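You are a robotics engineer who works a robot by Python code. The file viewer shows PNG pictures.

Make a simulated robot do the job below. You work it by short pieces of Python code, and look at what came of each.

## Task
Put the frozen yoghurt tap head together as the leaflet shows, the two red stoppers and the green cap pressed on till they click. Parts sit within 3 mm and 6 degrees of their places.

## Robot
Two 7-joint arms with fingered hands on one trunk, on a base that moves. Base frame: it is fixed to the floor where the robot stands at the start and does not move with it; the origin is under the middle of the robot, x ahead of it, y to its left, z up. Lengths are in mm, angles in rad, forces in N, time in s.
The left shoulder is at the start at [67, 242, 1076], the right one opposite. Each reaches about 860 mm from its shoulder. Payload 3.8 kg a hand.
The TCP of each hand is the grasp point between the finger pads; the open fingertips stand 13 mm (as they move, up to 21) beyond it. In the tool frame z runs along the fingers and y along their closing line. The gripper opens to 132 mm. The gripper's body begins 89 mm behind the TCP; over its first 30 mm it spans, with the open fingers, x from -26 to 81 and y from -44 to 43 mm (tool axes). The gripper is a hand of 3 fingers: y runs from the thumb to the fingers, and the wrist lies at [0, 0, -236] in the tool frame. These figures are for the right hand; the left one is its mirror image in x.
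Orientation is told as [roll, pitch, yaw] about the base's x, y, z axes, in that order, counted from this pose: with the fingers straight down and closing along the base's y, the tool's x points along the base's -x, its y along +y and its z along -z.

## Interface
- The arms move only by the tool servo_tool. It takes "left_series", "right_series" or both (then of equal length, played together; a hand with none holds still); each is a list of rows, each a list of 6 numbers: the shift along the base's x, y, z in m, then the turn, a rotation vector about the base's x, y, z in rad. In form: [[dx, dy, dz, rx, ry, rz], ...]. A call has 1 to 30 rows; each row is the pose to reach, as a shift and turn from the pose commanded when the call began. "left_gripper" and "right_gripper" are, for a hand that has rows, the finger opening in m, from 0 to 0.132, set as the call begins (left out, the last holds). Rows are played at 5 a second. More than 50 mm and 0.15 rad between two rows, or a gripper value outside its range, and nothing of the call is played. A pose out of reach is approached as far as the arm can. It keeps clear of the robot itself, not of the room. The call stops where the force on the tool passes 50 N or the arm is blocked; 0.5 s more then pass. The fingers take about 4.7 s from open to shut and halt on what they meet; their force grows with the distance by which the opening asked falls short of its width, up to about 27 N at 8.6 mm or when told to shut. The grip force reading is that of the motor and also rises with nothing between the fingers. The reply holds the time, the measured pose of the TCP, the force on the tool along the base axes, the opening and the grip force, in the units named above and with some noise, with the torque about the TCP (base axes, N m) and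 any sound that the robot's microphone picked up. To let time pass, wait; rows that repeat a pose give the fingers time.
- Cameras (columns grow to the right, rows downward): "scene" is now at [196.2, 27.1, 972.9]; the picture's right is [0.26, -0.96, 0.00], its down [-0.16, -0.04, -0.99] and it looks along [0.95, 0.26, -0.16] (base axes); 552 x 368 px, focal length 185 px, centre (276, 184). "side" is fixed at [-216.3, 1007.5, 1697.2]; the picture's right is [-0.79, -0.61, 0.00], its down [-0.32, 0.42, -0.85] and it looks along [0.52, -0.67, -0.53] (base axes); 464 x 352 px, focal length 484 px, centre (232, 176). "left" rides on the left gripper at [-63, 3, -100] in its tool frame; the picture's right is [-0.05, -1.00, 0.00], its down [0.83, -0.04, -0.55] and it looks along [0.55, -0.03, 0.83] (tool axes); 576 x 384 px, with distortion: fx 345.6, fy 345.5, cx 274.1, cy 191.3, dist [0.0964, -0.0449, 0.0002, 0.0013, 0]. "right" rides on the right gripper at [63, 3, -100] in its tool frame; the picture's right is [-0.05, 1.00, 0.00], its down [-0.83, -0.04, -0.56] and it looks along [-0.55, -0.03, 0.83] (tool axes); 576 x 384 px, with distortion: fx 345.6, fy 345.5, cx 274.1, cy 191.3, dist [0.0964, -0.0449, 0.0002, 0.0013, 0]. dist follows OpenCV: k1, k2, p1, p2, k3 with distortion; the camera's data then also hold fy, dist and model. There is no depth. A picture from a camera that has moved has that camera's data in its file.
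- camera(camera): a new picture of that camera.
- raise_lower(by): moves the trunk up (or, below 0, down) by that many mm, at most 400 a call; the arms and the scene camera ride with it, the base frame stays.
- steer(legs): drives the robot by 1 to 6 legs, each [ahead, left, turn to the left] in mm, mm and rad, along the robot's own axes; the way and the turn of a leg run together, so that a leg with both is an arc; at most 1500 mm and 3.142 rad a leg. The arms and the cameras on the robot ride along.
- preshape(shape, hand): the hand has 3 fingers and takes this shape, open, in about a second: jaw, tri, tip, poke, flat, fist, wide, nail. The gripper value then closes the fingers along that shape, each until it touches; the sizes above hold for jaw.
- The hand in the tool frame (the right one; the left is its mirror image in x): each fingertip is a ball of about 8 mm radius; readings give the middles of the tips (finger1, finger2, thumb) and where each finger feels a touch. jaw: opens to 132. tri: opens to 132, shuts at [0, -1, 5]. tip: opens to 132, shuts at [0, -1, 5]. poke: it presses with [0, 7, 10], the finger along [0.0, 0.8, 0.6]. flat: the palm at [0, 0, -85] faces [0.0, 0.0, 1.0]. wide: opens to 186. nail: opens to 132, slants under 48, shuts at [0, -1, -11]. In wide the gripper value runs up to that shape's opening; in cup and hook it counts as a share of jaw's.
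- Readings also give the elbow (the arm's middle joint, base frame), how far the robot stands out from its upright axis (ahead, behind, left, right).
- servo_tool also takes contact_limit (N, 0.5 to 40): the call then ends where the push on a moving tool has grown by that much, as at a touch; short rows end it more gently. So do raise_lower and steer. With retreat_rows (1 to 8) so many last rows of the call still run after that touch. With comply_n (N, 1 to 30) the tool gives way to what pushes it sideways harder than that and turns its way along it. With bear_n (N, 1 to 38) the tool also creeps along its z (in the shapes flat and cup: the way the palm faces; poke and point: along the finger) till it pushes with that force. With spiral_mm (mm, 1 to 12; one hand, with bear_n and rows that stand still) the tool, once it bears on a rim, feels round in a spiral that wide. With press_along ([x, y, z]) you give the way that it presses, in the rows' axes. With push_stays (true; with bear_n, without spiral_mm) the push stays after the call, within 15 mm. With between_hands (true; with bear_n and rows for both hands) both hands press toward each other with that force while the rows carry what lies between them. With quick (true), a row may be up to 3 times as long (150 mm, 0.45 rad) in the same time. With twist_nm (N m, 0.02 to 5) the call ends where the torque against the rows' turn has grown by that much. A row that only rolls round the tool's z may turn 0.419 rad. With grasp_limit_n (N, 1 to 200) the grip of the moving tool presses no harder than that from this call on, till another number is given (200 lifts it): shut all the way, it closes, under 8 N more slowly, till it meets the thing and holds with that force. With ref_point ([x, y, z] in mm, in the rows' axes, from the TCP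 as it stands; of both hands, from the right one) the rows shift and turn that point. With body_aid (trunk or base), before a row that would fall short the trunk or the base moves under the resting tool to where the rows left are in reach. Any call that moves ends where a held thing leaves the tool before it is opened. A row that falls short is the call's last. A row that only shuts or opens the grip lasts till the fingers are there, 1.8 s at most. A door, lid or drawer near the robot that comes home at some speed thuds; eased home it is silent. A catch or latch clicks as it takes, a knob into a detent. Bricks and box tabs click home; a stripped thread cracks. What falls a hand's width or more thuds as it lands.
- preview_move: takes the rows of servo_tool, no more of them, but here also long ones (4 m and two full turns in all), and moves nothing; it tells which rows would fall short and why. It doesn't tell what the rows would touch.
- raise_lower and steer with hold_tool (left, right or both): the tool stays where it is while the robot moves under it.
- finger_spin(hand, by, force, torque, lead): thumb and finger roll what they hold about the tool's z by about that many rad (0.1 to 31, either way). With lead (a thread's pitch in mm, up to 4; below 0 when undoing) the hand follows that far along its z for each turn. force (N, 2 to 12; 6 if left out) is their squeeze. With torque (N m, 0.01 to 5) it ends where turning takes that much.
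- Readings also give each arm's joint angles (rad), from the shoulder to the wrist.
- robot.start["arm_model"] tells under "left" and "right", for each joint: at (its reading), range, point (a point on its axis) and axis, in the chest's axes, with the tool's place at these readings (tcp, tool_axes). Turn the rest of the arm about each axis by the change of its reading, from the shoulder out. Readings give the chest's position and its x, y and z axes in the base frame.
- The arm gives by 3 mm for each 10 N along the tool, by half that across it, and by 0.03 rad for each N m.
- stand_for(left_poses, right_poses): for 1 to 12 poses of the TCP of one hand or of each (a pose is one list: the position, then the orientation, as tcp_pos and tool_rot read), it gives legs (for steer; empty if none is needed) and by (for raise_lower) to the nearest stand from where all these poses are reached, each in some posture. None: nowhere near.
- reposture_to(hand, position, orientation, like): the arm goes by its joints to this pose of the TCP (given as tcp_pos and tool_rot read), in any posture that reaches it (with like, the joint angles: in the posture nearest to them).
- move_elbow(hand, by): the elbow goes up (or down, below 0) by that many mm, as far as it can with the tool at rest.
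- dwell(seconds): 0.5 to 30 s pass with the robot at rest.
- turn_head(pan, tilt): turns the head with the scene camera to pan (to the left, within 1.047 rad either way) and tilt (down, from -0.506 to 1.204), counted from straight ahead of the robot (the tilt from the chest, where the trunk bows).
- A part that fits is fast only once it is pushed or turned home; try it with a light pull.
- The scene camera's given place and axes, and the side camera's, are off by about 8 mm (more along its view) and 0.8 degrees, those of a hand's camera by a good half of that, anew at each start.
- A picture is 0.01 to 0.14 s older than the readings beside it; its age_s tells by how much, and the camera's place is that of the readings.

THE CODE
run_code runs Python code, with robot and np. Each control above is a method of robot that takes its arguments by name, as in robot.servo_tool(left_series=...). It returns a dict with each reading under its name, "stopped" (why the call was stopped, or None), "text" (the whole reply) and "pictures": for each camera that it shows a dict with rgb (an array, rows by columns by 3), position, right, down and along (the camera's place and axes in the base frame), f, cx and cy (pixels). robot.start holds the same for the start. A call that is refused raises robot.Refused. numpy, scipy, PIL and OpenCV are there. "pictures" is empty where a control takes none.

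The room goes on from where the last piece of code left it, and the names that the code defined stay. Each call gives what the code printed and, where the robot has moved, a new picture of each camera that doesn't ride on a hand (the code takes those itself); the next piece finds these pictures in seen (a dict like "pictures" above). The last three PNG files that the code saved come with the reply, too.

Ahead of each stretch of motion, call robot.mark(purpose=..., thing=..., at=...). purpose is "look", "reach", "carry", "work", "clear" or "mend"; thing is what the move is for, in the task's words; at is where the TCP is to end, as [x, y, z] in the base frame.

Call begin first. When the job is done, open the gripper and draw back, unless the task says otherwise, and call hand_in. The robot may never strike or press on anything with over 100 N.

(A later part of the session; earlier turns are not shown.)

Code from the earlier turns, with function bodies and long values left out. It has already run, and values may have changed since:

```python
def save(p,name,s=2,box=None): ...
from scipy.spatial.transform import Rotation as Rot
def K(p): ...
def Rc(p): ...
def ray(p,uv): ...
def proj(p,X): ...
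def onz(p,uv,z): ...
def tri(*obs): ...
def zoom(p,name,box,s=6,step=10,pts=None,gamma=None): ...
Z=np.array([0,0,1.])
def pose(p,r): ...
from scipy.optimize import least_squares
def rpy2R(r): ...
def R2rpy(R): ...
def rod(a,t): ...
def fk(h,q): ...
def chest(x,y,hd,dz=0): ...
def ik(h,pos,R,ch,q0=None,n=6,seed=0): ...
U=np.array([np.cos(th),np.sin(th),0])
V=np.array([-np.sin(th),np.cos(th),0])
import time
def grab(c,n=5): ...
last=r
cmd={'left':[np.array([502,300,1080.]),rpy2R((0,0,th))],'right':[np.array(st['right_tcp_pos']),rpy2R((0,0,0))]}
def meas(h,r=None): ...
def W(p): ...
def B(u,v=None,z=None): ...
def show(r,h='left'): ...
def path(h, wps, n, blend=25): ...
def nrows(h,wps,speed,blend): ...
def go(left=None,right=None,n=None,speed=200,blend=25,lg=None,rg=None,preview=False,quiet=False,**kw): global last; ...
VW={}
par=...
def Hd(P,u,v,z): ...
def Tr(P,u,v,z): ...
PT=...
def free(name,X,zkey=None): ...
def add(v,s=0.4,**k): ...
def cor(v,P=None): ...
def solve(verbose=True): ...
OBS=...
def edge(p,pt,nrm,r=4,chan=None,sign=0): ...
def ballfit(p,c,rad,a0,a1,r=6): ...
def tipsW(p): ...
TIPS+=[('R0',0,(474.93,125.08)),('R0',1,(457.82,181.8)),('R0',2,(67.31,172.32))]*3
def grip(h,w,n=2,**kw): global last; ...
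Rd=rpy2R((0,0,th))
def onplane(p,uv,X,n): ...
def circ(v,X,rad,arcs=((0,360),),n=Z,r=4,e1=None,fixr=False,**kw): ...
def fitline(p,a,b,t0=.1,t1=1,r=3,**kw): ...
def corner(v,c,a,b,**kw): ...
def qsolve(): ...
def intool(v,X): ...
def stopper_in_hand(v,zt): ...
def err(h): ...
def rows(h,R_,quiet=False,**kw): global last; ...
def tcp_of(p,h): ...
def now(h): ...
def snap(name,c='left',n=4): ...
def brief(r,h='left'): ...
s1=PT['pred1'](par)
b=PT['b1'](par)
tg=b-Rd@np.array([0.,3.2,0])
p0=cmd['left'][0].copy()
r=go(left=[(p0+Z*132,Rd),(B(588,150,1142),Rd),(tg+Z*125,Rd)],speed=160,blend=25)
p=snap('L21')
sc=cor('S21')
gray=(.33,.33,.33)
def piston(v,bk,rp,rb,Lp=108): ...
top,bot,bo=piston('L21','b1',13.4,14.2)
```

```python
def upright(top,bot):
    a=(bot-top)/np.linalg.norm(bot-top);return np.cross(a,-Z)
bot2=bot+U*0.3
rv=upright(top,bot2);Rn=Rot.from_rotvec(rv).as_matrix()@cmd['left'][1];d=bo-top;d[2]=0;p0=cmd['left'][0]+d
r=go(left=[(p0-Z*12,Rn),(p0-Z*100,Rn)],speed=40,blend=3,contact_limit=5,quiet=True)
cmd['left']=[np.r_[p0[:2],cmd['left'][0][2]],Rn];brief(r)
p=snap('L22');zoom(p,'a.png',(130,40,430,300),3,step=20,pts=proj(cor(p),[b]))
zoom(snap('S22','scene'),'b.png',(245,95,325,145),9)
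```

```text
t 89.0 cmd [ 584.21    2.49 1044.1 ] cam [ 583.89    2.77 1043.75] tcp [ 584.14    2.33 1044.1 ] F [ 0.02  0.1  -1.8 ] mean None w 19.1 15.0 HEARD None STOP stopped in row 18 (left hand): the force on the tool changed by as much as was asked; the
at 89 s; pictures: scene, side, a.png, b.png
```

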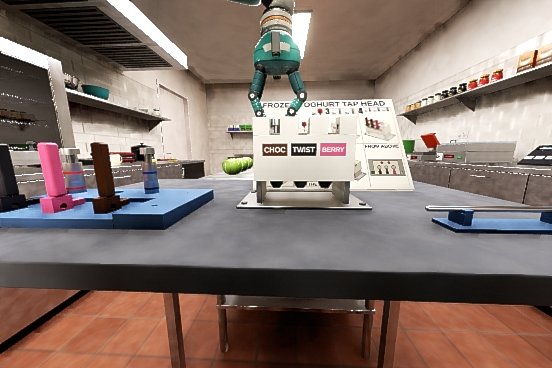

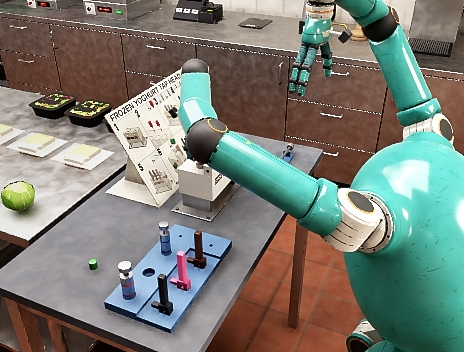

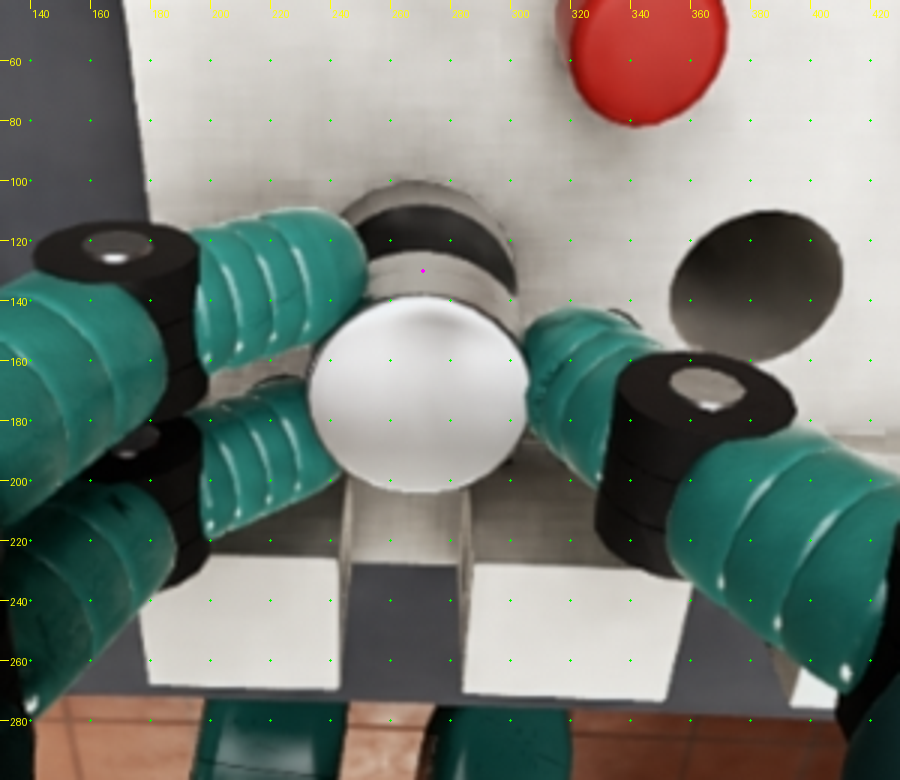

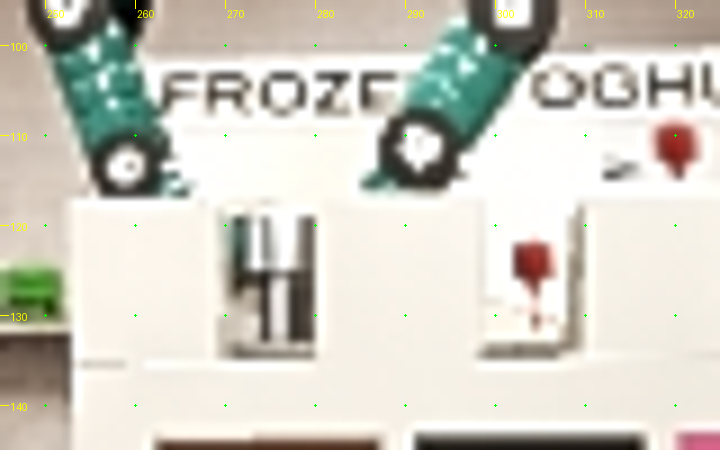

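```python
def sync(h,k=0.6):
    m=(now(h)[0]+meas(h)[0])/2;e=m-cmd[h][0];cmd[h][0]=cmd[h][0]+k*e
    print('sync',W(e),Rot.from_matrix(meas(h)[1]@cmd[h][1].T).as_rotvec()*1000)
def heard(r):
    if r.get('heard'): print('!!!!! HEARD',r['heard'])
robot.mark(purpose='clear',thing='thick piston',at=(cmd['left'][0]+Z*35).tolist())
r=grip('left',38,1);heard(r);sync('left')
p=snap('L23')
s1=PT['pblue'](par);tg=s1+Z*(-0.6)-Rd@np.array([0.3,2.8,0]);p0=cmd['left'][0].copy()
robot.mark(purpose='reach',thing='thin piston',at=tg.tolist())
r=go(left=[(p0+Z*36,Rd),(tg+Z*75,Rd),(tg,Rd)],speed=200,blend=24,quiet=True);brief(r)
p=snap('L24');zoom(p,'a.png',(130,40,430,280),3,step=20,pts=proj(cor(p),[s1]));print(intool('L24',s1))
zoom(snap('S24','scene'),'b.png',(245,95,325,145),9)
```

```text
t 90.2 stopped: None
  left uvz [ 584.14    2.33 1044.1 ] rot [-0.003, 0.014, 0.228] F(uvz) [ 0.69  0.77 -0.1 ] M [ 0.02 -0.   -0.04] w 37.3 gf 0.2
   tips [[-12.2, 27.3, 4.9], [12.1, 27.0, 6.3], [0.4, -27.9, 3.6]] q [2.377, 0.951, -1.571, 1.3, -1.131, 1.672, -0.494]
  >> left_mean force : [0.02, 0.3, 0.16]
  >> right_mean force : [-0.18, 0.14, -0.16]
  >> left joints allow a turn about the tool's z of : [2.443, -3.84]
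sync [-0.15  0.08 -0.18] [ 5.34 -2.    2.99]
t 93.3 cmd [552.76 251.12 989.28] cam [553.12 251.92 987.19] tcp [552.75 252.44 987.9 ] F [-0.78  0.18 -0.4 ] mean None w 37.3 0.0 HEARD None STOP 
[ 0.65  2.   -2.7 ]
at 93 s; pictures: scene, side, a.png, b.png
```

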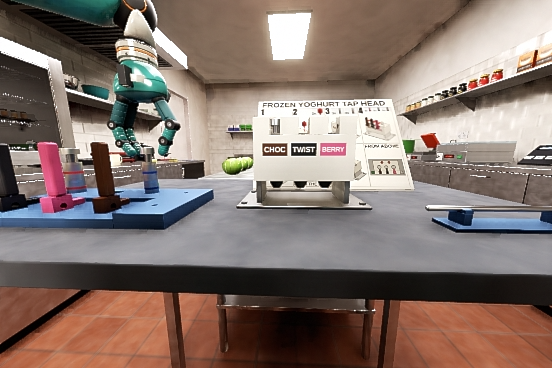

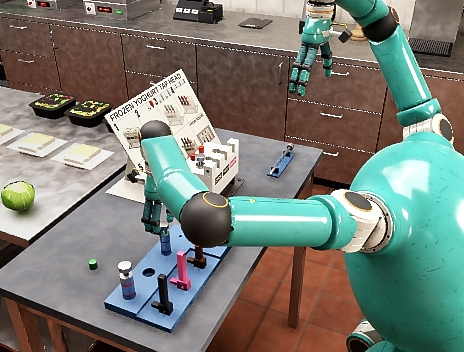

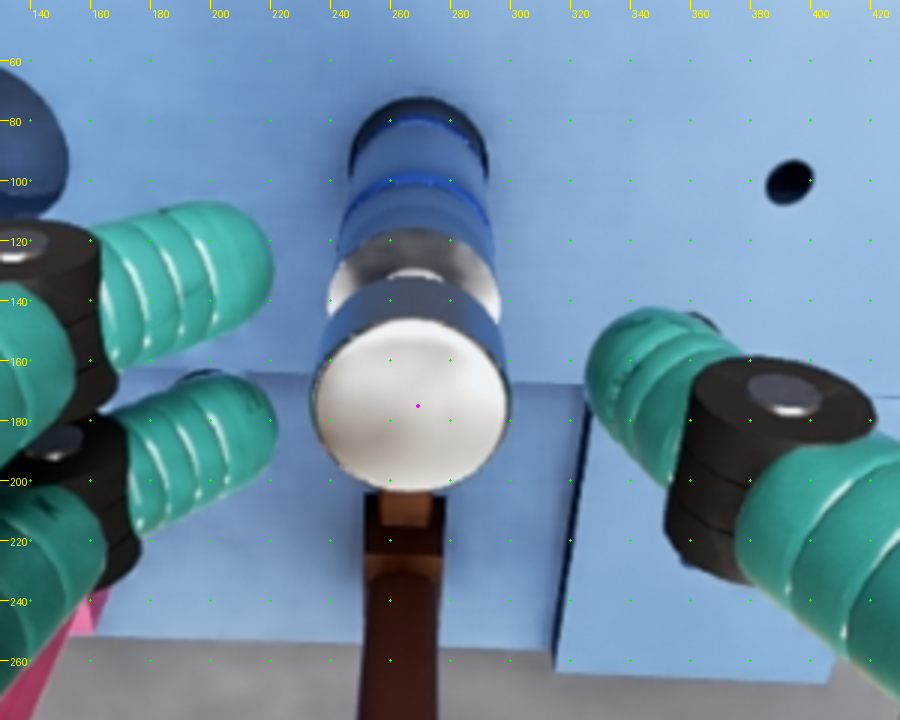

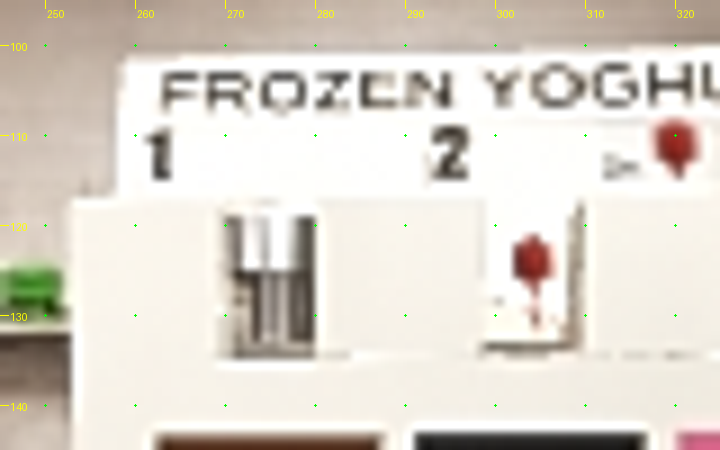

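```python
r=grip('left',0,1,grasp_limit_n=15)
assert 11<r['left_grip_width']<24
b=PT['b2'](par)+U*0.8;tg=b-Rd@np.array([0.,2.2,0]);p0=cmd['left'][0].copy()
robot.mark(purpose='carry',thing='thin piston',at=(tg+Z*33).tolist())
r=go(left=[(p0+Z*125,Rd),(B(584,120,1166),Rd),(tg+Z*158,Rd),(tg+Z*118,Rd)],speed=160,blend=20)
p=snap('L25');zoom(p,'a.png',(130,0,430,240),3,step=20,pts=proj(cor(p),[b]))
top,bot,bo=piston('L25','b2',11.5,12.25,Lp=104)
```

```text
t 95.0 stopped: None
  left uvz [552.6  252.68 987.8 ] rot [-0.002, -0.002, 0.224] F(uvz) [ 0.02  0.1  -0.4 ] M [0.02 0.01 0.  ] w 15.2 gf 13.5
   tips [[-11.8, 14.1, 4.8], [12.2, 15.8, 4.7], [0.5, -15.8, 2.9]] q [2.269, 1.651, -1.637, 1.772, -1.241, 1.604, -0.764]
  >> left_mean force : [-0.04, -0.01, 0.04]
  >> left_touch : [[-6.6, 10.7, 4.7], [7.6, 11.7, 5.1], [0.7, -9.6, 3.9]]
  >> right_mean force : [0.16, 0.05, 0.13]
  >> left joints allow a turn about the tool's z of : [2.269, -3.665]
t 100.0 stopped: None
  left uvz [ 585.07  -48.76 1125.9 ] rot [-0.002, -0.002, 0.224] F(uvz) [-0.1   0.02 -2.2 ] M [ 0.02 -0.01  0.04] w 15.3 gf 15.1
   tips [[-11.8, 14.1, 4.8], [12.2, 15.8, 4.7], [0.5, -15.8, 2.9]] q [2.485, 0.73, -1.504, 0.934, -1.136, 1.859, -0.564]
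  >> left_touch : [[-6.8, 10.5, 4.9], [9.4, 12.1, 5.1], [0.7, -10.3, 4.2]]
  >> left joints allow a turn about the tool's z of : [2.443, -3.84]
  circ [ 583.19  -46.11 1125.51] r 11.50 med 0.34
  circ [ 585.42  -48.2  1021.51] r 11.50 med 0.05
  circ [ 584.45  -46.35 1009.6 ] r 12.25 med 0.08
top [ 583.19  -46.11 1125.51] bot [ 585.42  -48.2  1021.51] bore [ 584.45  -46.35 1009.6 ] model [ 584.3   -45.71 1009.6 ]
at 100 s; pictures: scene, side, a.png
```

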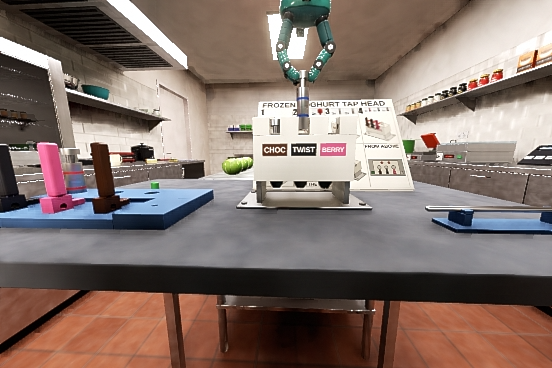

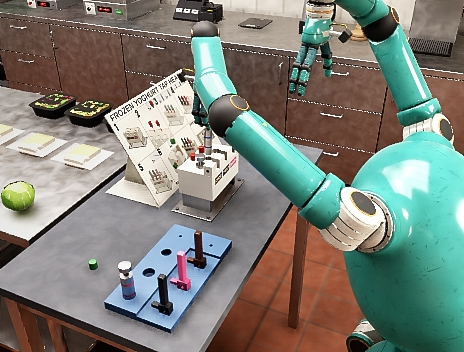

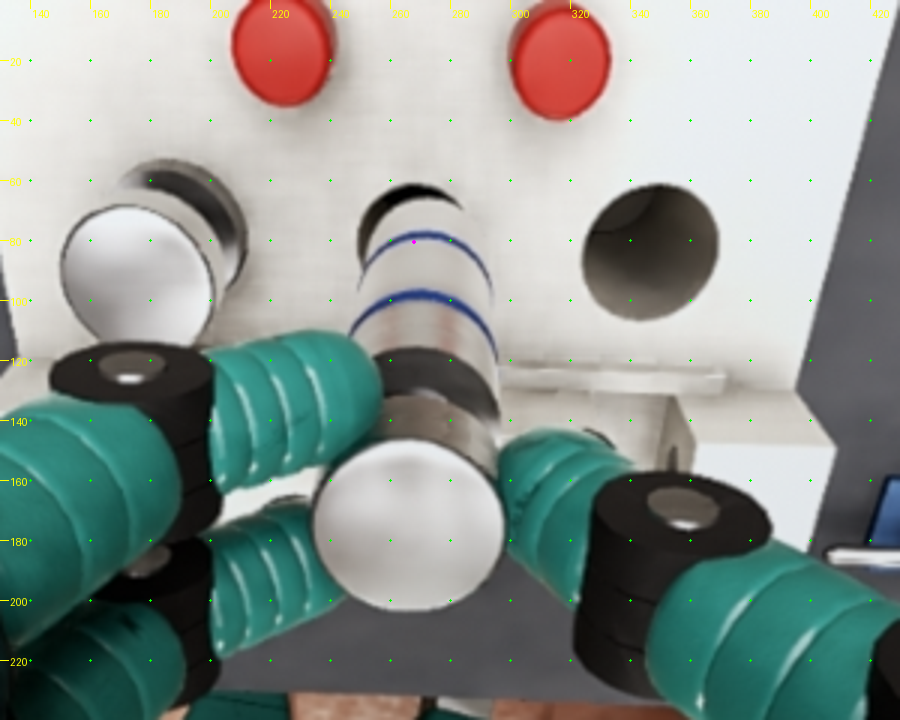

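```python
def insert_piston(top,bot,bo,zseat):
    rv=upright(top,bot);Rn=Rot.from_rotvec(rv).as_matrix()@cmd['left'][1];d=bo-top;d[2]=0;p0=cmd['left'][0]+d
    r=go(left=[(p0-Z*7,Rn),(np.r_[p0[:2],zseat],Rn)],speed=40,blend=2,contact_limit=5,quiet=True)
    cmd['left']=[np.r_[p0[:2],cmd['left'][0][2]],Rn];brief(r);return r
r=insert_piston(top+U*1.2+Z*2,bot,bo,1037)
if abs(meas('left')[0][2]-1041.5)<3.5:
    robot.mark(purpose='clear',thing='thin piston',at=(cmd['left'][0]+Z*35).tolist())
    r=grip('left',30,1);heard(r);sync('left')
    p=snap('L26');zoom(p,'b.png',(130,40,430,300),3,step=20)
    s1=PT['pred2'](par);tg=s1+Z*(-0.6)-Rd@np.array([0.3,2.8,0]);p0=cmd['left'][0].copy()
    robot.mark(purpose='reach',thing='thick piston',at=tg.tolist())
    r=go(left=[(p0+Z*36,Rd),(tg+Z*75,Rd),(tg,Rd)],speed=200,blend=24,quiet=True,lg=40);brief(r)
    p=snap('L27');zoom(p,'a.png',(130,40,430,384),3,step=20,pts=proj(cor(p),[s1]));print(intool('L27',s1))
```

```text
t 104.7 cmd [ 585.17  -48.15 1040.8 ] cam [ 584.27  -48.52 1040.75] tcp [ 585.83  -48.12 1040.8 ] F [-0.35  0.7   0.7 ] mean None w 16.1 15.5 HEARD None STOP stopped in row 17 (left hand): the force on the tool changed by as much as was asked; the 
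t 105.9 stopped: None
  left uvz [ 584.73  -50.22 1042.2 ] rot [0.022, 0.01, 0.228] F(uvz) [-0.56 -1.1   1.2 ] M [0.03 0.03 0.02] w 30.8 gf 0.1
   tips [[-12.1, 22.3, 4.7], [12.6, 23.0, 4.9], [0.1, -24.1, 3.7]] q [2.367, 0.78, -1.546, 1.143, -1.161, 1.702, -0.475]
  >> left_mean force : [-0.25, 0.29, 0.79]
  >> left_touch : [None, [8.5, 42.0, -2.7], None]
  >> right_mean force : [-0.2, 0.16, -0.05]
  >> left joints allow a turn about the tool's z of : [2.443, -3.84]
sync [ 0.19 -1.73  0.19] [2.15 0.77 2.88]
t 110.6 cmd [552.19 411.08 989.28] cam [553.15 411.08 989.72] tcp [553.84 412.74 988.7 ] F [-0.73 -0.04  0.1 ] mean None w 40.9 0.0 HEARD None STOP 
[ 1.25  2.8  -0.15]
at 111 s; pictures: scene, side, b.png, a.png
```

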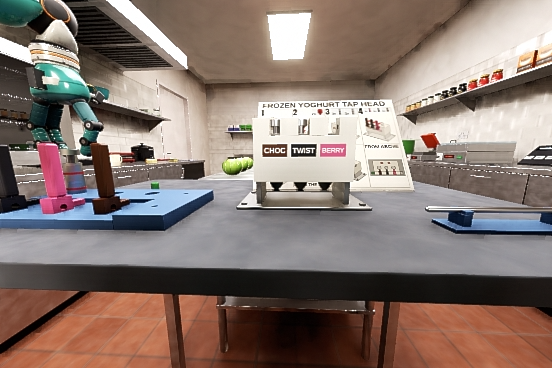

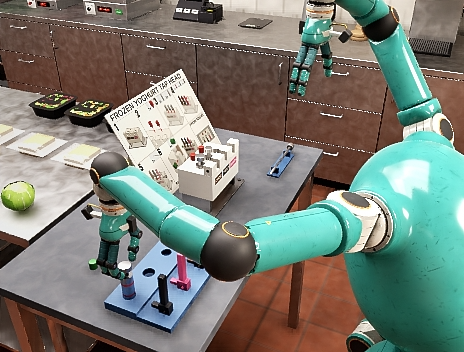

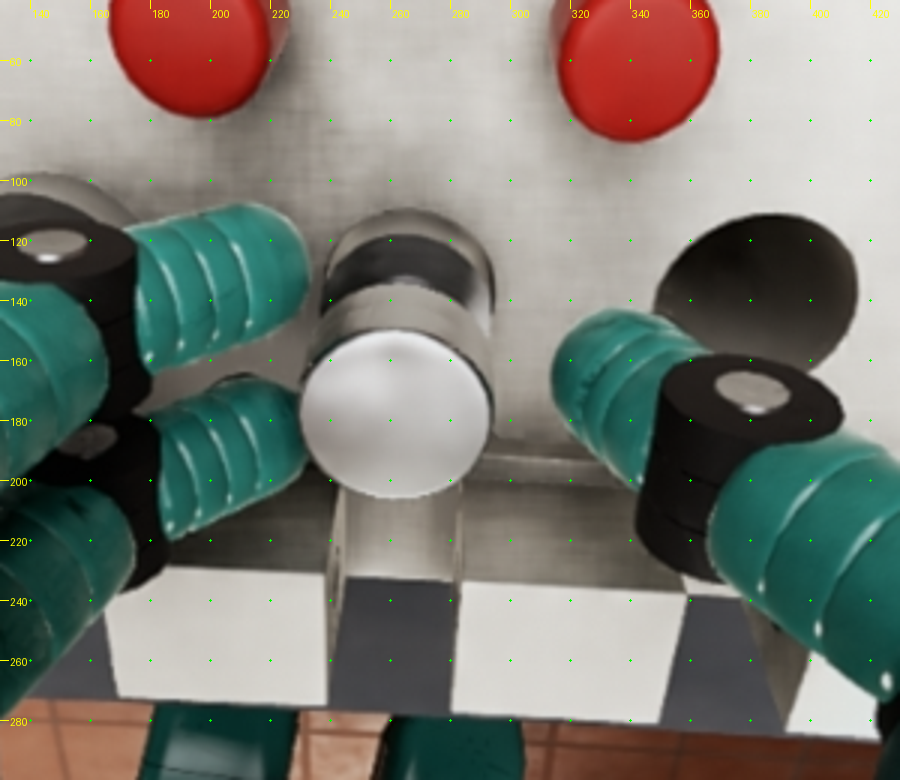

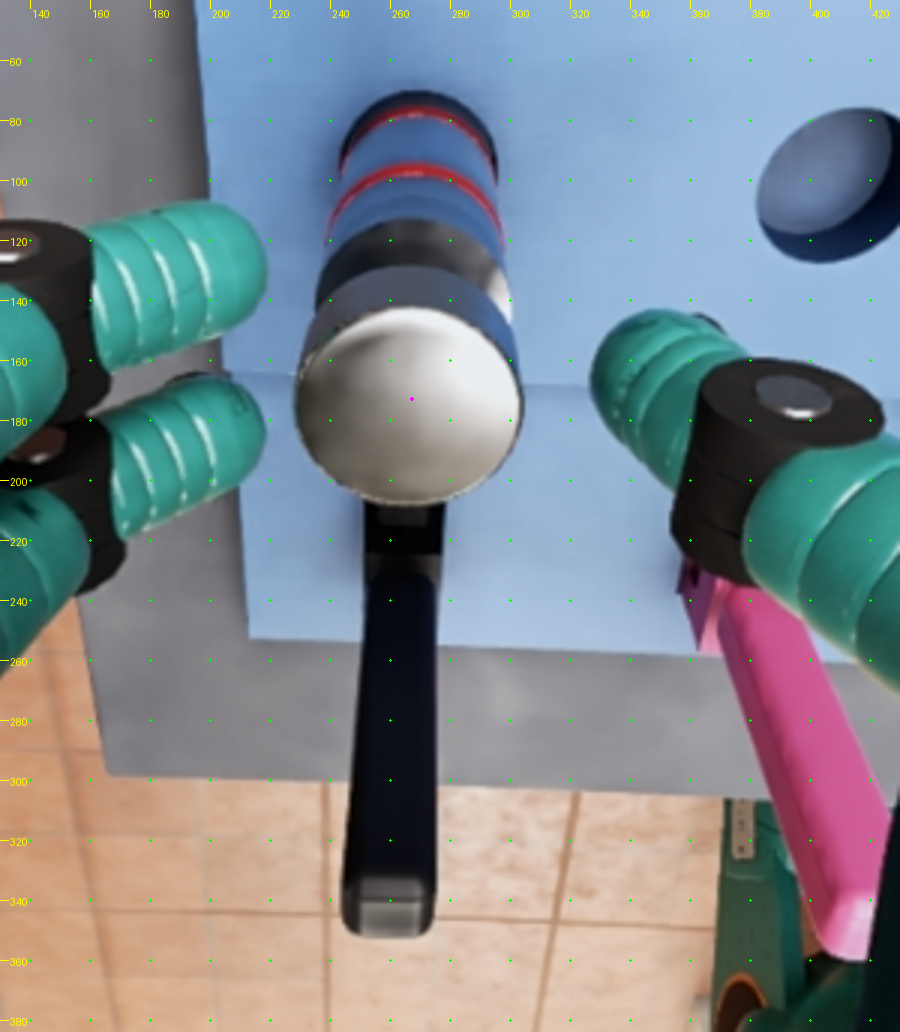

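```python
print(last['chest position'],last['trunk travel left (down, up)'],last['right_tcp_pos'])
r=rows('left',[-U*0.6,-U*1.1,-U*1.1,-U*1.1,-U*1.1,-U*1.1,-U*1.1],left_gripper=0,grasp_limit_n=15)
assert 15<r['left_grip_width']<28
b=PT['b3'](par)+U*0.3;tg=b-Rd@np.array([0.,2.4,0]);p0=cmd['left'][0].copy()
robot.mark(purpose='carry',thing='thick piston',at=(tg+Z*33).tolist())
r=go(left=[(p0+Z*90,Rd),(B(584,120,1166),Rd),(tg+Z*156,Rd),(tg+Z*118,Rd)],speed=190,blend=18)
p=snap('L28');zoom(p,'a.png',(130,0,430,240),3,step=20,pts=proj(cor(p),[b]))
top,bot,bo=piston('L28','b3',13.4,14.2,Lp=105)
```

```text
[36.2, 0.7, 1087.9] [-389.0, 93.0] [303.0, 13.8, 1287.6]
t 113.4 stopped: None
  left uvz [550.58 413.28 988.5 ] rot [0.003, 0.001, 0.227] F(uvz) [ 0.58 -0.13  0.2 ] M [ 0.02 -0.02  0.02] w 21.0 gf 11.3
   tips [[-12.3, 16.1, 5.2], [12.1, 19.6, 5.7], [0.7, -16.8, 4.8]] q [2.145, 1.887, -1.59, 1.569, -1.302, 1.669, -1.203]
  >> left_mean force : [0.32, -0.03, 0.13]
  >> left_touch : [[-8.2, 13.0, 5.1], [8.4, 14.8, 4.9], [1.4, -11.3, 4.6]]
  >> right_mean force : [-0.06, -0.08, 0.08]
  >> left joints allow a turn about the tool's z of : [1.745, -4.189]
t 118.9 stopped: None
  left uvz [ 585.46  -97.27 1127.3 ] rot [0.001, 0.001, 0.227] F(uvz) [ 0.31  0.44 -2.3 ] M [-0.   -0.01 -0.01] w 19.6 gf 15.5
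   tips [[-12.3, 16.1, 5.2], [12.1, 19.6, 5.7], [0.7, -16.8, 4.8]] q [2.501, 0.531, -1.529, 0.672, -1.138, 1.881, -0.627]
  >> left_touch : [[-6.8, 13.0, 4.9], [8.2, 15.1, 4.9], [0.7, -11.0, 4.1]]
  >> left joints allow a turn about the tool's z of : [2.269, -3.665]
  circ [ 582.58  -93.59 1127.54] r 13.40 med 0.24
  circ [ 584.72  -94.43 1022.54] r 13.40 med 0.07
  circ [ 583.4   -94.91 1009.6 ] r 14.20 med 0.01
top [ 582.58  -93.59 1127.54] bot [ 584.72  -94.43 1022.54] bore [ 583.4   -94.91 1009.6 ] model [ 584.63  -95.7  1009.6 ]
at 119 s; pictures: scene, side, a.png
```

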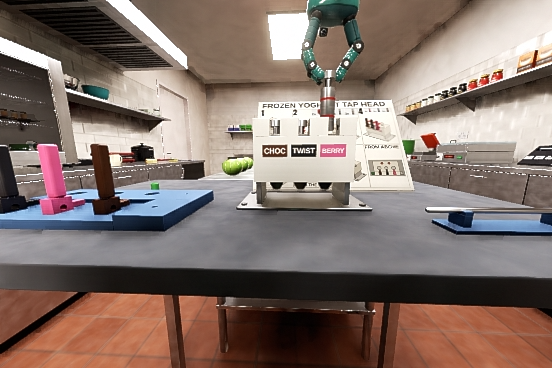

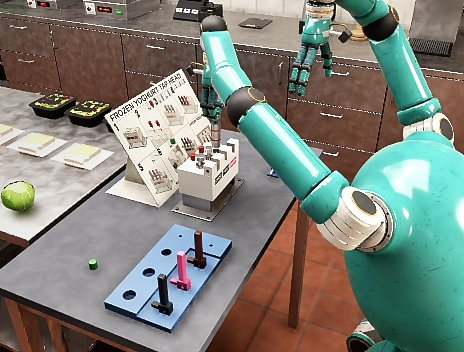

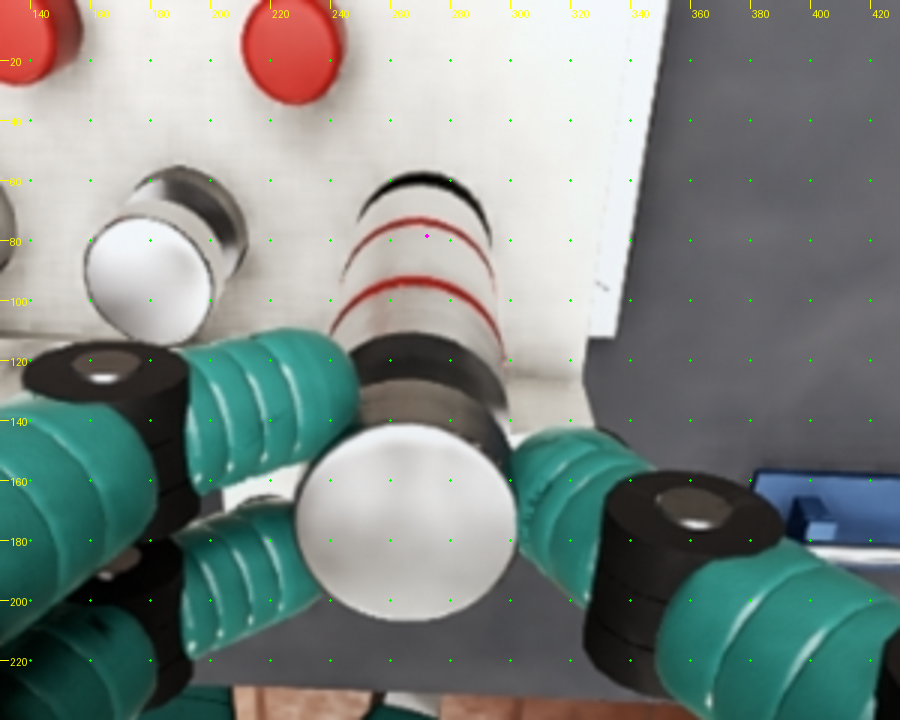

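```python
r=insert_piston(top+U*0.7+Z*1.2,bot,bo,1038)
if abs(meas('left')[0][2]-1042)<3.5:
    robot.mark(purpose='clear',thing='thick piston',at=(cmd['left'][0]+Z*35).tolist())
    r=grip('left',29,1);heard(r);sync('left')
p=snap('L29');zoom(p,'b.png',(130,40,430,300),3,step=20)
zoom(snap('S29','scene'),'a.png',(0,135,140,225),9)
zoom(VW['L14'],'c.png',(235,140,300,290),7)
```

```text
t 123.7 cmd [ 585.05  -99.42 1043.  ] cam [ 585.83  -99.5  1043.15] tcp [ 586.18  -98.57 1043.  ] F [-0.76 -0.65 -2.2 ] mean None w 19.7 15.0 HEARD None STOP stopped in row 17 (left hand): the force on the tool changed by as much as was asked; the 
t 125.0 stopped: None
  left uvz [ 586.18  -98.57 1042.9 ] rot [0.008, 0.013, 0.228] F(uvz) [-1.05  0.34  0.1 ] M [ 0.    0.01 -0.01] w 28.7 gf 0.1
   tips [[-12.0, 22.0, 4.5], [12.6, 22.9, 5.5], [0.2, -24.2, 4.2]] q [2.372, 0.618, -1.532, 0.951, -1.161, 1.717, -0.496]
  >> left_mean force : [-0.25, 0.4, -0.04]
  >> right_mean force : [-0.03, 0.13, 0.02]
  >> left joints allow a turn about the tool's z of : [2.443, -3.665]
sync [ 0.96  0.39 -0.02] [ 0.23 -0.51  2.95]
at 125 s; pictures: scene, side, b.png, a.png, c.png
```

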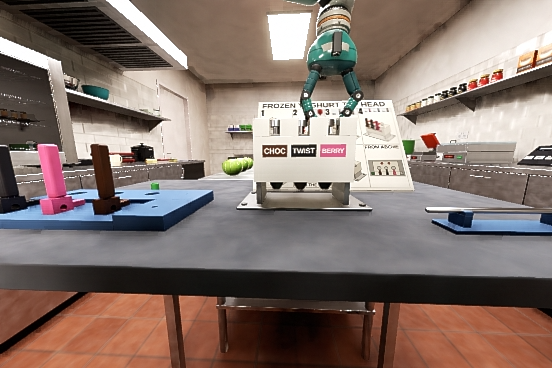

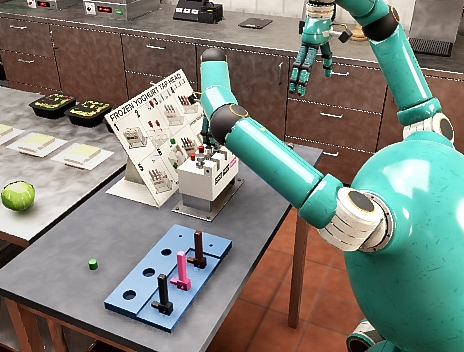

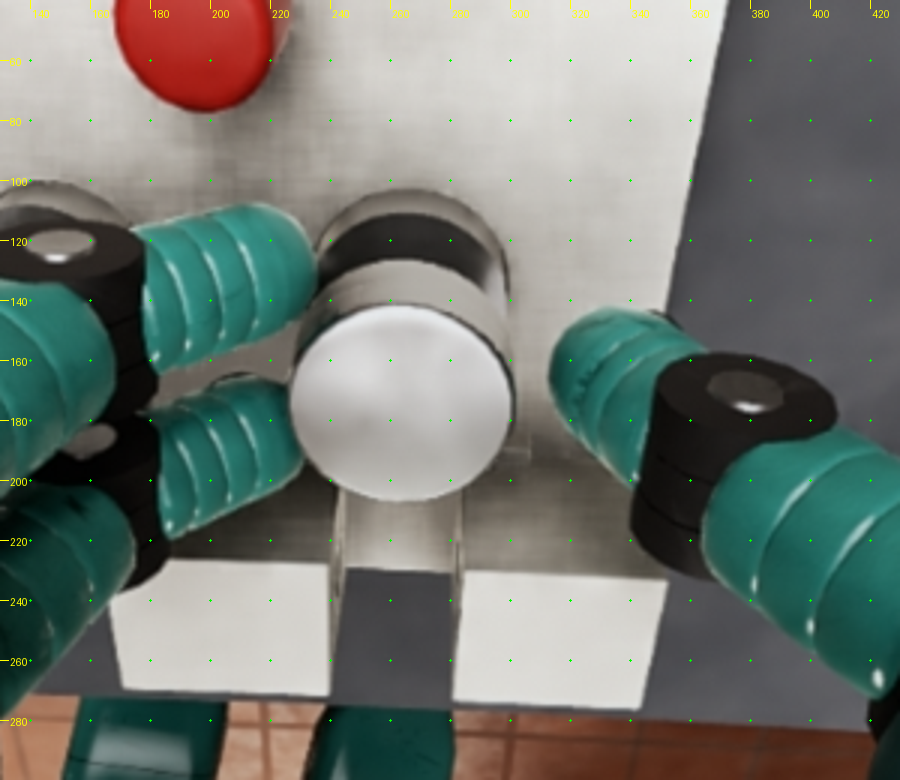

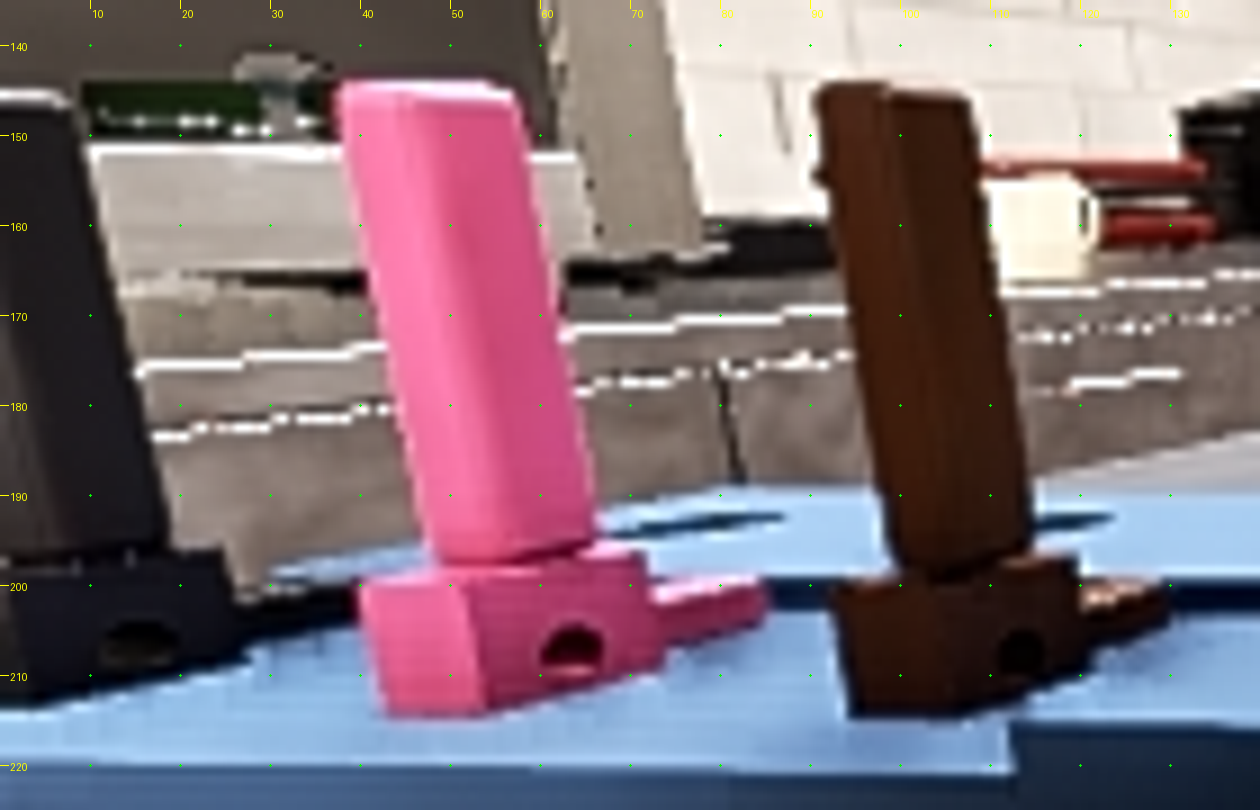

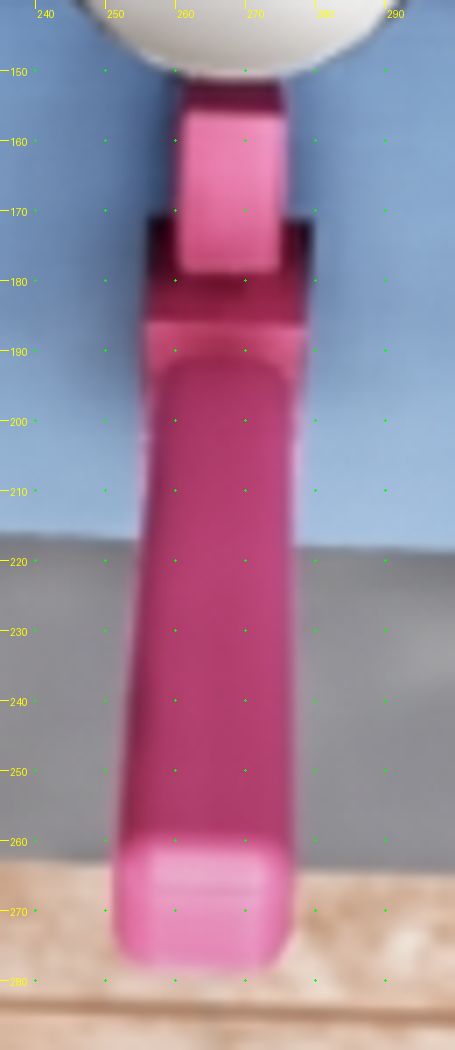

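```python
par.update(Lb=28.,Wb=16.,Hb=22.,Ln=18.,Wn=10.,zn=12.,hx=13.,hz=10.,lz=895.,Ht=99.,hc=14.)
LP={'ntL':lambda P:(P['Ln'],P['Wn']/2,P['zn']),'ntR':lambda P:(P['Ln'],-P['Wn']/2,P['zn']),'nrL':lambda P:(0,P['Wn']/2,P['zn']),'nrR':lambda P:(0,-P['Wn']/2,P['zn']),
 'btL':lambda P:(0,P['Wb']/2,P['Hb']),'btR':lambda P:(0,-P['Wb']/2,P['Hb']),'bbL':lambda P:(0,P['Wb']/2,0),'bbR':lambda P:(0,-P['Wb']/2,0),
 'ftL':lambda P:(-P['Lb'],P['Wb']/2,P['Hb']),'ftR':lambda P:(-P['Lb'],-P['Wb']/2,P['Hb']),'fbL':lambda P:(-P['Lb'],P['Wb']/2,0),'fbR':lambda P:(-P['Lb'],-P['Wb']/2,0),
 'hoR':lambda P:(-P['hx'],-P['Wb']/2,P['hz']),'top':lambda P:(-P['hc'],0,P['Ht'])}
for nm,v0 in (('br',253),('pk',333),('bk',413)):
    par.update({nm+'u':472.,nm+'v':float(v0),nm+'th':0.23})
    for k,f in LP.items(): PT[nm+k]=lambda P,nm=nm,f=f:B(P[nm+'u'],P[nm+'v'],P['lz'])+rod(Z,P[nm+'th'])@np.array(f(P))
OBS=[o for o in OBS if o[1] not in('bn1','bn2','bb2','bb3','brown','pink')]
for k in list(par):
    if k.split('_')[0] in('bn1','bn2','bb2','bb3','brown','pink'): par.pop(k)
def addl(v,nm,s=0.45,**k): add(v,s,**{nm+a:b for a,b in k.items()})
addl('L14','pk',ntL=(261,155.8),ntR=(275.8,156.2),nrL=(260.7,178.7),nrR=(274.8,179),btL=(255.5,185.8),btR=(278.6,186.5),bbL=(256,170.8),bbR=(279.8,171.3),top=(264,270.5))
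addl('L2','pk',bbR=(198,279),fbR=(220.5,296),ftR=(215,318),btR=(193,302),btL=(176,310),hoR=(207.3,295.3),ntR=(176,277),nrR=(191,292),nrL=(182,298))
addl('S0','pk',0.6,fbL=(43.3,212.5),fbR=(53.7,212.3),ftL=(39.7,197),ftR=(52,197),btR=(71.3,194),bbR=(73.7,207.3),hoR=(63.5,204.7),ntR=(85,197),top=(47.5,141.7))
addl('L1','br',ntL=(179.4,131.2),ntR=(191.8,131.2),nrL=(181.3,151.8),nrR=(194,152.5),btL=(175.7,157.7),btR=(195.3,158),bbR=(201.2,146.5),ftR=(198.4,183),fbR=(203.3,171),top=(164,223.5))
addl('L2','br',ntL=(242,236.3),ntR=(253.3,228.4),nrL=(259.3,252.3),nrR=(270.3,245.3),btL=(255.3,265.3),bbR=(275,233.2),fbR=(296.4,254.2),ftR=(296.5,275),hoR=(286,250.3))
addl('L24','br',btL=(251.3,224),btR=(278,225));addl('L14','br',0.8,top=(395.5,275.5))
addl('L27','bk',btL=(251.3,224),btR=(277.5,224.7),top=(259.5,343));addl('L2','bk',0.7,bbR=(131,316.5),fbR=(155.5,332))
addl('D0','bk',0.8,fbL=(169,315.6),top=(162,276.3),ntL=(151.3,304));addl('D0','pk',0.8,fbL=(187.5,290.6),top=(181,252.8),ntL=(170,280.7))
add('L24',hole2=(393.3,100.5),seamI=(326,168.3) if False else (393.3,100.5)) ;OBS.pop()
add('L24',0.6,stepF=(315.3,263.7),trayFR=(405.5,267.5));add('L14',0.5,hole2=(494.6,79.8),seamR=(524,143))
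def cor(v,P=None):
    P=P or par;p=VW[v] if isinstance(v,str) else v;c=p['cam'];q=dict(p);R=Rc(p);nm=p.get('name','')
    d=np.array([P[c+str(i)]+P.get(nm+'.'+str(i),0) for i in range(6)])
    q['position']=p['position']+R@d[:3];R2=R@Rot.from_rotvec(d[3:]/1000).as_matrix();q['right'],q['down'],q['along']=R2.T
    return q
for k,p in VW.items(): p['name']=k
_snap=snap
def snap(name,c='left',n=4):
    p=_snap(name,c,n);p['name']=name;return p
def solve(verbose=True):
    vs=sorted({o[0] for o in OBS if VW[o[0]]['cam'] in('left','right')})
    for v in vs:
        for i in range(6): par.setdefault(v+'.'+str(i),0.)
    keys=list(par);x0=np.array([par[k] for k in keys]);by={}
    for o in OBS: by.setdefault(o[0],[]).append(o)
    order=[o for v in by for o in by[v]];tp=list({(v,i):(v,i,uv) for v,i,uv in TIPS}.values())
    def f(x):
        P=dict(zip(keys,x));out=[];cache={}
        for v,os_ in by.items():
            for o in os_:
                if o[1] not in cache: cache[o[1]]=PT[o[1]](P)
            out+=list(((proj(cor(v,P),[cache[o[1]] for o in os_])-np.array([o[2] for o in os_]))/np.array([o[3] for o in os_])[:,None]).ravel())
        for v,i,uv in tp:
            p=dict(VW[v],name='');out+=list((proj(cor(p,P),p['tcp'][0]+p['tcp'][1]@p['tips'][i])[0]-uv)/1.5)
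        for c in ['left','right','scene','side']:
            k=1 if c in('left','right') else 1.8
            out+=[P[c+str(i)]/(5*k) for i in range(3)]+[P[c+str(i)]/(7*k) for i in range(3,6)]
        for v in vs: out+=[P[v+'.'+str(i)]/(0.7 if i<3 else 1.5) for i in range(6)]
        return np.r_[out,(x-x0)*1e-3]
    r=least_squares(f,x0,loss='soft_l1',f_scale=2,x_scale='jac',max_nfev=12)
    sd=np.sqrt(np.diag(np.linalg.pinv(r.jac.T@r.jac)));par.update(dict(zip(keys,map(float,r.x))))
    if verbose: print(', '.join(f"{k}={par[k]:.{3 if 'th' in k else 1}f}±{s:.{3 if 'th' in k else 1}f}" for k,s in zip(keys,sd) if '.' not in k and k[:4] not in('side','scen')))
    for i,(v,n,uv,s) in enumerate(order):
        e=r.fun[2*i:2*i+2]
        if np.abs(e).max()>2.5: print('  res',v,n,e*s)
    print('rms',np.sqrt(np.mean(r.fun[:2*len(OBS)]**2)))
t0=time.time();solve();print(time.time()-t0)
for v,a,b in (('L27',(243.7,341),(275.3,342)),('L14',(251,268),(277.3,269)),('L14',(264,260),(264,278.5)),('L27',(259.5,332.3),(259.5,352.5))):
    print(W(onz(cor(v),a,par['lz']+par['Ht']-2)),W(onz(cor(v),b,par['lz']+par['Ht']-2)))
circ('L1',PT['rodL'](par),4.3,n=V,chan=gray,sign=1)
```

```text
th=0.232±0.002, hu=528.5±0.5, hv=-46.1±0.4, hw=88.0±0.2, zt=1039.4±0.6, zb=1009.7±0.6, z0=930.0±0.8, zp=884.6±0.8, kd=25.7±0.3, bd=108.3±0.3, pu=-9.3±0.4, pw=118.9±0.2, pd=119.6±0.3, bu=55.3±0.2, sp=50.0±0.1, su=92.3±0.3, ru=12.7±0.5, rz=1024.6±0.9, tth=0.231±0.002, tu=422.3±0.5, tv=143.4±0.4, tz=901.2±0.7, td=170.0±0.4, ts=84.8±0.3, tw=69.6±0.2, sz=918.4±0.7, pz=990.2±0.6, lw=72.8±0.4, lz1=995.6±0.9, lz0=973.6±0.9, left0=0.2±0.3, left1=6.0±0.3, left2=-6.1±0.5, left3=7.1±1.9, left4=1.0±1.4, left5=-0.8±1.4, right0=4.5±0.6, right1=3.5±0.5, right2=-10.9±0.5, right3=-7.6±2.7, right4=-2.9±2.6, right5=-3.8±2.0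, stop1_u=461.9±0.5, stop1_v=183.6±0.4, stop2_u=552.2±0.4, stop2_v=184.1±0.4, pblue_u=551.9±0.4, pblue_v=254.2±0.4, pred1_u=551.3±0.5, pred1_v=333.8±0.5, pred2_u=551.2±0.6, pred2_v=413.8±0.7, sw=9.3±0.1, Lb=26.2±0.2, Wb=17.9±0.2, Hb=22.3±0.3, Ln=20.3±0.2, Wn=11.2±0.2, zn=11.4±0.3, hx=13.1±0.4, hz=7.8±0.4, lz=893.2±0.8, Ht=101.0±0.5, hc=11.0±0.5, bru=470.2±0.5, brv=253.4±0.4, brth=0.246±0.007, pku=469.4±0.5, pkv=333.2±0.5, pkth=0.224±0.008, bku=469.1±0.7, bkv=413.2±0.7, bkth=0.244±0.019
  res L2 pkntR [-2.1   0.44]
  res L2 pknrR [ 1.37 -0.38]
  res L14 pkbbR [-1.36  0.62]
rms 0.7053512918250566
3.20756459236145
[456.23 420.97 992.21] [456.3  405.18 992.21]
[458.15 341.24 992.21] [458.12 325.09 992.21]
[465.26 333.5  992.21] [449.39 332.98 992.21]
[463.53 413.34 992.21] [447.12 412.77 992.21]
  circ [ 540.69   42.03 1024.95] r 4.39 med 0.08
at 125 s; pictures: none, as the robot has not moved
```

```python
Rl=rpy2R((0,0,0.229))
s1=B(457.4,333.2,par['lz']+par['Ht']);tg=s1+Z*(-4)-Rl@np.array([0.2,0.8,0]);p0=cmd['left'][0].copy()
robot.mark(purpose='reach',thing='pink lever',at=tg.tolist())
r=go(left=[(p0+Z*40,Rd),(tg+Z*75,Rl),(tg,Rl)],speed=200,blend=22,quiet=True);brief(r)
p=snap('L30');zoom(p,'a.png',(170,20,370,230),4.5,step=10,pts=proj(cor(p),[s1]+[PT['pk'+k](par) for k in ('ntL','ntR','btL','btR','bbL','bbR')]));print(intool('L30',s1))
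```

```text
t 129.7 cmd [457.6  332.4  990.21] cam [456.65 332.27 988.28] tcp [456.03 332.74 990.3 ] F [ 0.34  0.13 -0.5 ] mean None w 28.8 0.1 HEARD None STOP 
[-0.74  0.93 -5.93]
at 130 s; pictures: scene, side, a.png
```

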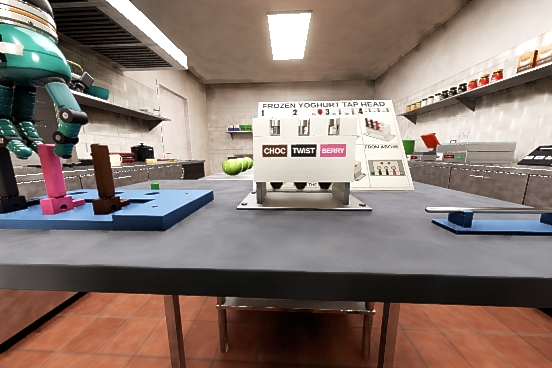

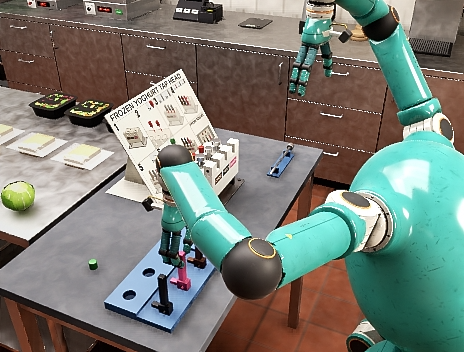

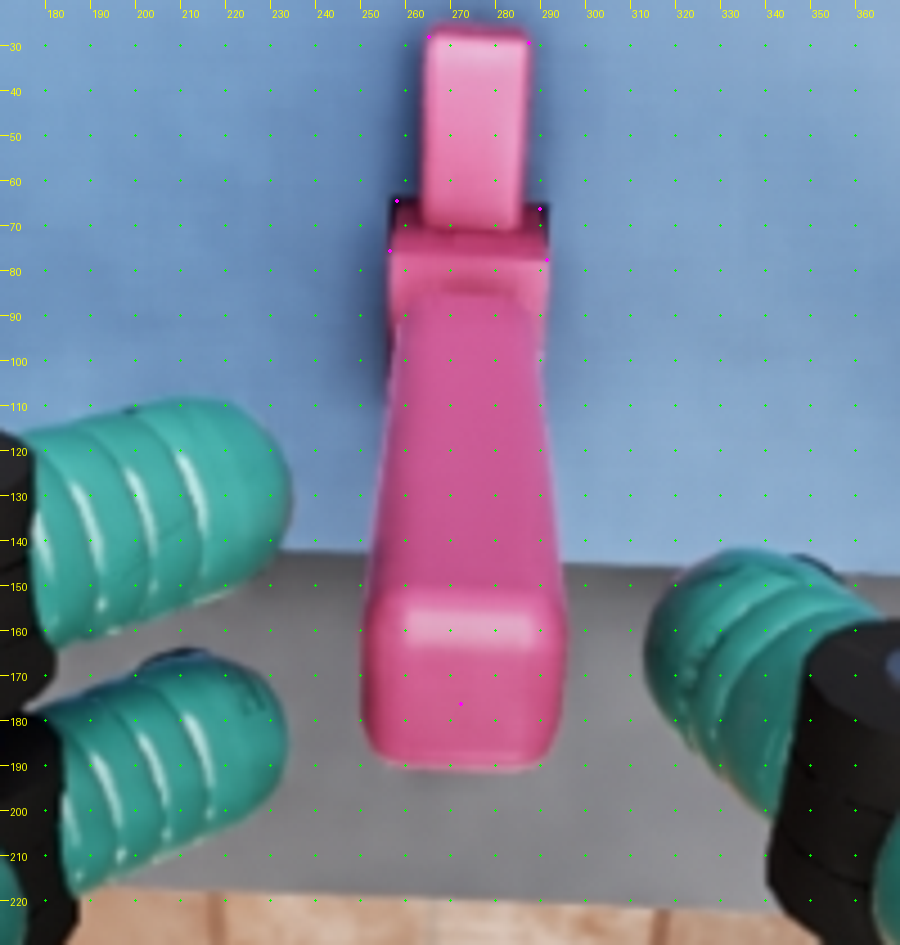

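```python
r=rows('left',[U*0.9]*2,left_gripper=0,grasp_limit_n=14,quiet=True)
r=grip('left',0,1)
p=snap('L31');zoom(p,'a.png',(170,20,370,230),4,step=10)
```

```text
t 131.6 stopped: None
  left uvz [456.2 332.6 990.5] rot [0.0, 0.001, 0.229] F(uvz) [ 0.3  -0.48 -0.1 ] M [-0.   -0.02  0.09] w 9.5 gf 14.2
   tips [[-12.3, 14.4, 4.2], [12.0, 10.0, 3.9], [0.1, -13.6, 4.6]] q [2.154, 2.039, -1.484, 2.068, -1.23, 1.67, -0.836]
  >> left_mean force : [0.24, -0.11, -0.12]
  >> left_touch : [[-9.8, 9.5, 5.2], [5.5, 10.1, 4.4], [-0.4, -6.8, 4.2]]
  >> right_mean force : [-0.02, -0.26, 0.18]
  >> left joints allow a turn about the tool's z of : [2.094, -3.84]
at 132 s; pictures: scene, side, a.png
```

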